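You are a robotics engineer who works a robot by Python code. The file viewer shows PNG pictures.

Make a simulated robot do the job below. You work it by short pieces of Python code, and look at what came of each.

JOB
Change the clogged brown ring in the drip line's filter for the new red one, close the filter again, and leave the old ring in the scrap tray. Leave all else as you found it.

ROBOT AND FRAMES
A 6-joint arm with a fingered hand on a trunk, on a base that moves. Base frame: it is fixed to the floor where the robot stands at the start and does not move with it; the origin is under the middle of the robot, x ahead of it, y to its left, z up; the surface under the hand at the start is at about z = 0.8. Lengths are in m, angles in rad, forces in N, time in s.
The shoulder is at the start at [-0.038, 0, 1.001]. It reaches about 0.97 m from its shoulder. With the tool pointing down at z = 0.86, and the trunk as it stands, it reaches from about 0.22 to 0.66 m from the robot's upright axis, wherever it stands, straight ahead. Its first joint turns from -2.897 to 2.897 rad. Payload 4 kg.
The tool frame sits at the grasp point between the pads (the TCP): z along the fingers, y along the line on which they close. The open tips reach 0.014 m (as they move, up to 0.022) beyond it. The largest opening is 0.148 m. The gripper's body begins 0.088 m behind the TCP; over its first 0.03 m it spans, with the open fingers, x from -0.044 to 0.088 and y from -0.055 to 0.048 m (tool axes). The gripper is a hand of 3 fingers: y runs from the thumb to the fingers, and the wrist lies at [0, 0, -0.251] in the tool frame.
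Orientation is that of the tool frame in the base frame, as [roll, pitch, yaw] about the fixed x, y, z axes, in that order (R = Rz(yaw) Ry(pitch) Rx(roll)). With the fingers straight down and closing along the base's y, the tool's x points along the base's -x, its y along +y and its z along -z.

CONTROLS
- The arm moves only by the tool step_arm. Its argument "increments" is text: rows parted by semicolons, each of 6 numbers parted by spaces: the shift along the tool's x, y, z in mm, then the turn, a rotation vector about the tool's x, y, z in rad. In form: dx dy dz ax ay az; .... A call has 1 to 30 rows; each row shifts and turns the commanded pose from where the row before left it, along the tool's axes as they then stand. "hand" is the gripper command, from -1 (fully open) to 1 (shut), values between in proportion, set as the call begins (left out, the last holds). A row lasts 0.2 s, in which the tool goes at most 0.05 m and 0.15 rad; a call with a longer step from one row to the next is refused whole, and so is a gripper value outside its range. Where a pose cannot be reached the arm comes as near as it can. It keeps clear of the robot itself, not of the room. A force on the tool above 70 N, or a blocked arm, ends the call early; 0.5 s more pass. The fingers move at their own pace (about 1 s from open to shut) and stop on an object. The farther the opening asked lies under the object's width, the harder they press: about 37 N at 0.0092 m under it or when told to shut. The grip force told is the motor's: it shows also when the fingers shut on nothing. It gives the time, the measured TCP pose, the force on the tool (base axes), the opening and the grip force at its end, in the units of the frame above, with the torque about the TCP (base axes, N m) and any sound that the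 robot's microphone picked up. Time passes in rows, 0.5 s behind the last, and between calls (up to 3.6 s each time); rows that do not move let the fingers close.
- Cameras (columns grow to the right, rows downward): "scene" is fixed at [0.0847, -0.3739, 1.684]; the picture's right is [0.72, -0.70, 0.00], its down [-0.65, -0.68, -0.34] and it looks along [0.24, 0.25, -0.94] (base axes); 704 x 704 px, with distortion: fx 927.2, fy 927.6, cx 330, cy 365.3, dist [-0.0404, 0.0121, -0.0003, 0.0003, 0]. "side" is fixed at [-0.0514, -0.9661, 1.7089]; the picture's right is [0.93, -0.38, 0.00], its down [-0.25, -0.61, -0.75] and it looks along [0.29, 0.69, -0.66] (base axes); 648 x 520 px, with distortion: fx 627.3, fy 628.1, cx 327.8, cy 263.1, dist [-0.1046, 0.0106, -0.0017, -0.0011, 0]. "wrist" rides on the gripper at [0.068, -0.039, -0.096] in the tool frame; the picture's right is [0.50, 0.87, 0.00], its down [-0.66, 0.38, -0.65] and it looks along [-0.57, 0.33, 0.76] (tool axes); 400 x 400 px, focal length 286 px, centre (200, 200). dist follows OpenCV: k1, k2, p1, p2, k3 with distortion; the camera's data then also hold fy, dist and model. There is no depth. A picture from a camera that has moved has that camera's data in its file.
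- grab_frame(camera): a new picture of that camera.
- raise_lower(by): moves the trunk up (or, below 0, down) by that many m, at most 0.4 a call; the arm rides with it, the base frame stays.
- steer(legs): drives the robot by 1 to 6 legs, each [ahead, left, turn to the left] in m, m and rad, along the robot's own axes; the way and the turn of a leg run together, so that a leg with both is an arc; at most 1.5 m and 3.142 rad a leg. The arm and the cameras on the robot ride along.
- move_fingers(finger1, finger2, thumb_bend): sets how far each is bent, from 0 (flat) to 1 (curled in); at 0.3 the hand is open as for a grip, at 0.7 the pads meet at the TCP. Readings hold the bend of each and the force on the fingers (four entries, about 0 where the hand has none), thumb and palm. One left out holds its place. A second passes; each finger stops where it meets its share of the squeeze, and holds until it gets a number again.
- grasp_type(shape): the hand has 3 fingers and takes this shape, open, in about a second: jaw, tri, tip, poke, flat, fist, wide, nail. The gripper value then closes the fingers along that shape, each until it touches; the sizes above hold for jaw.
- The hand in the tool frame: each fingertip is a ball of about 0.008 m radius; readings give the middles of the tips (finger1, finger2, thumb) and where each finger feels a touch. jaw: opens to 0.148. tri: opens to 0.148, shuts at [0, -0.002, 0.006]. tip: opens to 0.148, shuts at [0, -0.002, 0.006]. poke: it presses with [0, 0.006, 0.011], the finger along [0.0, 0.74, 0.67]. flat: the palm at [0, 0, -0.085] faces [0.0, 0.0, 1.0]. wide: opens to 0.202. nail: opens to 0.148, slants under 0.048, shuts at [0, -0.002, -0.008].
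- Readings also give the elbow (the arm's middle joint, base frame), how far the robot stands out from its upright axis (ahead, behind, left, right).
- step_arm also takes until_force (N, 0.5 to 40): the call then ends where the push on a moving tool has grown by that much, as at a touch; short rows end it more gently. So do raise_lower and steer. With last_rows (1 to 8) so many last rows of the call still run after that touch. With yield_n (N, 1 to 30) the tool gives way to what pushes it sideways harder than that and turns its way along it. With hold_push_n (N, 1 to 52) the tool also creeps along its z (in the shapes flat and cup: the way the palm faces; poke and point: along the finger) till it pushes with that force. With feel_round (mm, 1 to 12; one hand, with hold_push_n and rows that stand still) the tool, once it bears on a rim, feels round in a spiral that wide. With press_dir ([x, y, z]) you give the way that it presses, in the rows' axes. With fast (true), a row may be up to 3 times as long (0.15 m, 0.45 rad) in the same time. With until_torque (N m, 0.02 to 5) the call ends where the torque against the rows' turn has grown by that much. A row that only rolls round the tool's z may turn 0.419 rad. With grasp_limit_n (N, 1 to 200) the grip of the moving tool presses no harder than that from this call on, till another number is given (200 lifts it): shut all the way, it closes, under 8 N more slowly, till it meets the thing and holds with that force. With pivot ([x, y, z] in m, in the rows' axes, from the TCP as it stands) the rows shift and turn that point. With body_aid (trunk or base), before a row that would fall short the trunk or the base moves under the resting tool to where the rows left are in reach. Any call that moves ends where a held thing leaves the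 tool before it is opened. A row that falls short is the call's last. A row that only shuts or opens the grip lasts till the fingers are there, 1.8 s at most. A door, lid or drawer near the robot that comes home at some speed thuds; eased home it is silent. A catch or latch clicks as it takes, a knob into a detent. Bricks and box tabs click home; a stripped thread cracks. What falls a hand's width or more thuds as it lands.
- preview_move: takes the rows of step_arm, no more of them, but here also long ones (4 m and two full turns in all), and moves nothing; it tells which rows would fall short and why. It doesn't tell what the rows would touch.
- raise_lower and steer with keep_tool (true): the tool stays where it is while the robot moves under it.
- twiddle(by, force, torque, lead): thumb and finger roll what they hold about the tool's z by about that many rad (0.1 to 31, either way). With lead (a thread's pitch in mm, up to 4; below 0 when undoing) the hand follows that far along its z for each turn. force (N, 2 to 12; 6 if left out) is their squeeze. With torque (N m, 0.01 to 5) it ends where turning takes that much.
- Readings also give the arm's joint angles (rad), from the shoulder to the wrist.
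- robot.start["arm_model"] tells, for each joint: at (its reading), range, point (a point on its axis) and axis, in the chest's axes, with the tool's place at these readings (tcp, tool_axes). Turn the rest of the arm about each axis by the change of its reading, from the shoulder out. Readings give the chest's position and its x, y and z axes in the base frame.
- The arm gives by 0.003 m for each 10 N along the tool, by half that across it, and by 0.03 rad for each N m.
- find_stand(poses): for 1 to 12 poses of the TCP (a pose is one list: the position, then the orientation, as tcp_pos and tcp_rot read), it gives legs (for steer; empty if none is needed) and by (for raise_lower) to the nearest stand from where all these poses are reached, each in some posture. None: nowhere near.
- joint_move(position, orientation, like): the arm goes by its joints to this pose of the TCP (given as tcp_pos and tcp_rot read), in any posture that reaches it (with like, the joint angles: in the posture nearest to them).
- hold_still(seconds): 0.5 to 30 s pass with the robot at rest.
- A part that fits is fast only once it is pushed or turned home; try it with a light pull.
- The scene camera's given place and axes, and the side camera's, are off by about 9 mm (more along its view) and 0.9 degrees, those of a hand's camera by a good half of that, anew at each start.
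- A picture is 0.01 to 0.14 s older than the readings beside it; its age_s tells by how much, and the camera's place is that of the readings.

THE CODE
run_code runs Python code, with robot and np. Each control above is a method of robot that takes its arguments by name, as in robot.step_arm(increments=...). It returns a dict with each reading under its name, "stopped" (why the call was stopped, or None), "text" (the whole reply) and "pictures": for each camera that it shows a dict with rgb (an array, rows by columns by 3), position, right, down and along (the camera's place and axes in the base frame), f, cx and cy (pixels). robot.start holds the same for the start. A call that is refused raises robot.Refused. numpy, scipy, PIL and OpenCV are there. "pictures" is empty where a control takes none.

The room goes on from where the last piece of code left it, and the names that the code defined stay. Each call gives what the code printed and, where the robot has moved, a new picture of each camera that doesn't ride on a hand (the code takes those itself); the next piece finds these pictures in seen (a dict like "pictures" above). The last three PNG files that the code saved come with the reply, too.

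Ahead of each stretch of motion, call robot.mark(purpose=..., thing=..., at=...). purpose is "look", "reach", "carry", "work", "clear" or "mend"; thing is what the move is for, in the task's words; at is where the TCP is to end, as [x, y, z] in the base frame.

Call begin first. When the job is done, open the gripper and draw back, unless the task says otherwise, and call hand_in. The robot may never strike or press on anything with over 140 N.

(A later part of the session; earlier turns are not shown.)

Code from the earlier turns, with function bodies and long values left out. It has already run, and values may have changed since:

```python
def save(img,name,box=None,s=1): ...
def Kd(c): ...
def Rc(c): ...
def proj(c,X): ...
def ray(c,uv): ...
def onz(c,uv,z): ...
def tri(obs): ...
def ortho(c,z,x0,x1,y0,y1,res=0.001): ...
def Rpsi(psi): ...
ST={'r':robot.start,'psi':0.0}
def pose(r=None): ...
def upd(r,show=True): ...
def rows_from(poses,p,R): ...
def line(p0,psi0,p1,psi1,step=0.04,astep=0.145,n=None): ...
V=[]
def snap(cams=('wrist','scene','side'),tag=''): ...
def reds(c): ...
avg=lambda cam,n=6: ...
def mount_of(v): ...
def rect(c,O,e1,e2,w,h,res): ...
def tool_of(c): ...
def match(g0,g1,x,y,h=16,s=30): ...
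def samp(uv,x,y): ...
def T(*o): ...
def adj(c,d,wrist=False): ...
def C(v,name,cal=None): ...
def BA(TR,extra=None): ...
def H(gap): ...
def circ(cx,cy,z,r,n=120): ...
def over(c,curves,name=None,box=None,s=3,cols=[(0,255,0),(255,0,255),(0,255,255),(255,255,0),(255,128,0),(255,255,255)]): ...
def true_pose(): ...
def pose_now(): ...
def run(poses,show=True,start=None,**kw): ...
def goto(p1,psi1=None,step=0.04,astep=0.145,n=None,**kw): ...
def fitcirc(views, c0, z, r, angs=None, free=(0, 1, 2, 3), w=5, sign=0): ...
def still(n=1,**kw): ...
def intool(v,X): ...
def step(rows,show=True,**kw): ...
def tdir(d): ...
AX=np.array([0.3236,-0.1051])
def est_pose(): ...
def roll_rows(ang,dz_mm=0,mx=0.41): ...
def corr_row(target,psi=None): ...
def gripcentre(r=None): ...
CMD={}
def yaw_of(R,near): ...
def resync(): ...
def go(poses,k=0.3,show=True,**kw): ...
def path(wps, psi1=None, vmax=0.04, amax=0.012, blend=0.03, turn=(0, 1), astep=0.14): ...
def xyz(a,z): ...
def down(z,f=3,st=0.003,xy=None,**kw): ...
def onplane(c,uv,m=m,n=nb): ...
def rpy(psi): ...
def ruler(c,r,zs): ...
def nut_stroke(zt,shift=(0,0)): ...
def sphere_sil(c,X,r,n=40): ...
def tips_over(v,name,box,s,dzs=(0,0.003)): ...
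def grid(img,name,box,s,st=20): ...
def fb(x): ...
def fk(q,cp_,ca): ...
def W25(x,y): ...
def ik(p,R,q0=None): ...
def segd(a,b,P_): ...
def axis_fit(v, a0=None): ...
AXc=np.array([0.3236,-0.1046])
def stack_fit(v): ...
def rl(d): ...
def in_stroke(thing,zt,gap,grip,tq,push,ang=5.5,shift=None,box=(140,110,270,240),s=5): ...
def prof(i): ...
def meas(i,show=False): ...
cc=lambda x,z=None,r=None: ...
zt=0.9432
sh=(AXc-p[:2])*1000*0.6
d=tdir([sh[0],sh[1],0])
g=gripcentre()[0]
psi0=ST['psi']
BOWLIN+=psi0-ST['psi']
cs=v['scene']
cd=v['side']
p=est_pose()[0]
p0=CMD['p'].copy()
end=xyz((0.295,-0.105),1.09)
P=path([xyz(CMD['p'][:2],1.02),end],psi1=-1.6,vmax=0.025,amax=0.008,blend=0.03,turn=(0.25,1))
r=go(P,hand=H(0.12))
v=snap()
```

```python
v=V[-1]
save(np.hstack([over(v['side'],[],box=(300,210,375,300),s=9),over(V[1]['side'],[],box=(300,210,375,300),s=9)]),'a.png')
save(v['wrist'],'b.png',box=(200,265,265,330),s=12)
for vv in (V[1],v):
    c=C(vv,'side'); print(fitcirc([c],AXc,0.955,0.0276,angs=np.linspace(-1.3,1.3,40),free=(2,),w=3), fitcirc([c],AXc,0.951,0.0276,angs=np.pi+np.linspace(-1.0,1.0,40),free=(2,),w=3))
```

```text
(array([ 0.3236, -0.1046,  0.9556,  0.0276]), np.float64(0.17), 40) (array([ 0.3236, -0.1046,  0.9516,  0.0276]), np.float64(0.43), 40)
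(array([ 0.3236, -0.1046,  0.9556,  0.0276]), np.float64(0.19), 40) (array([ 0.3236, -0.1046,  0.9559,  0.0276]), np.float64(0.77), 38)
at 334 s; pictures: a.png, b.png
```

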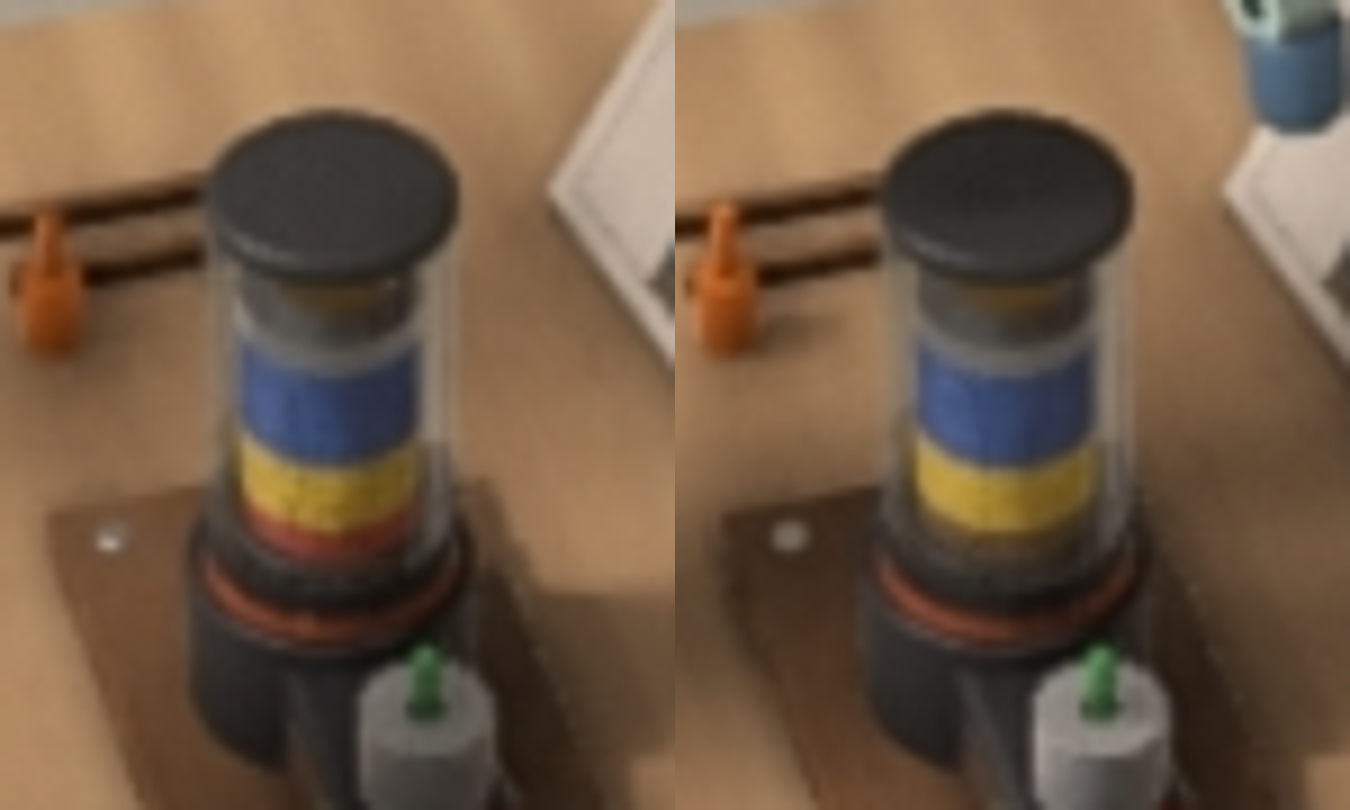

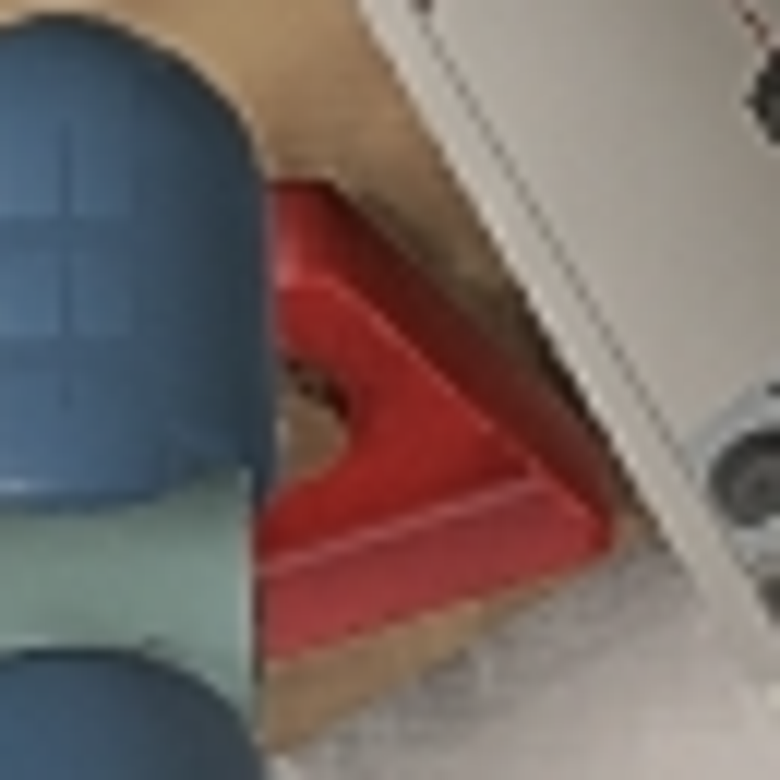

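Request:
hand_in()

```text
Handed in.
```

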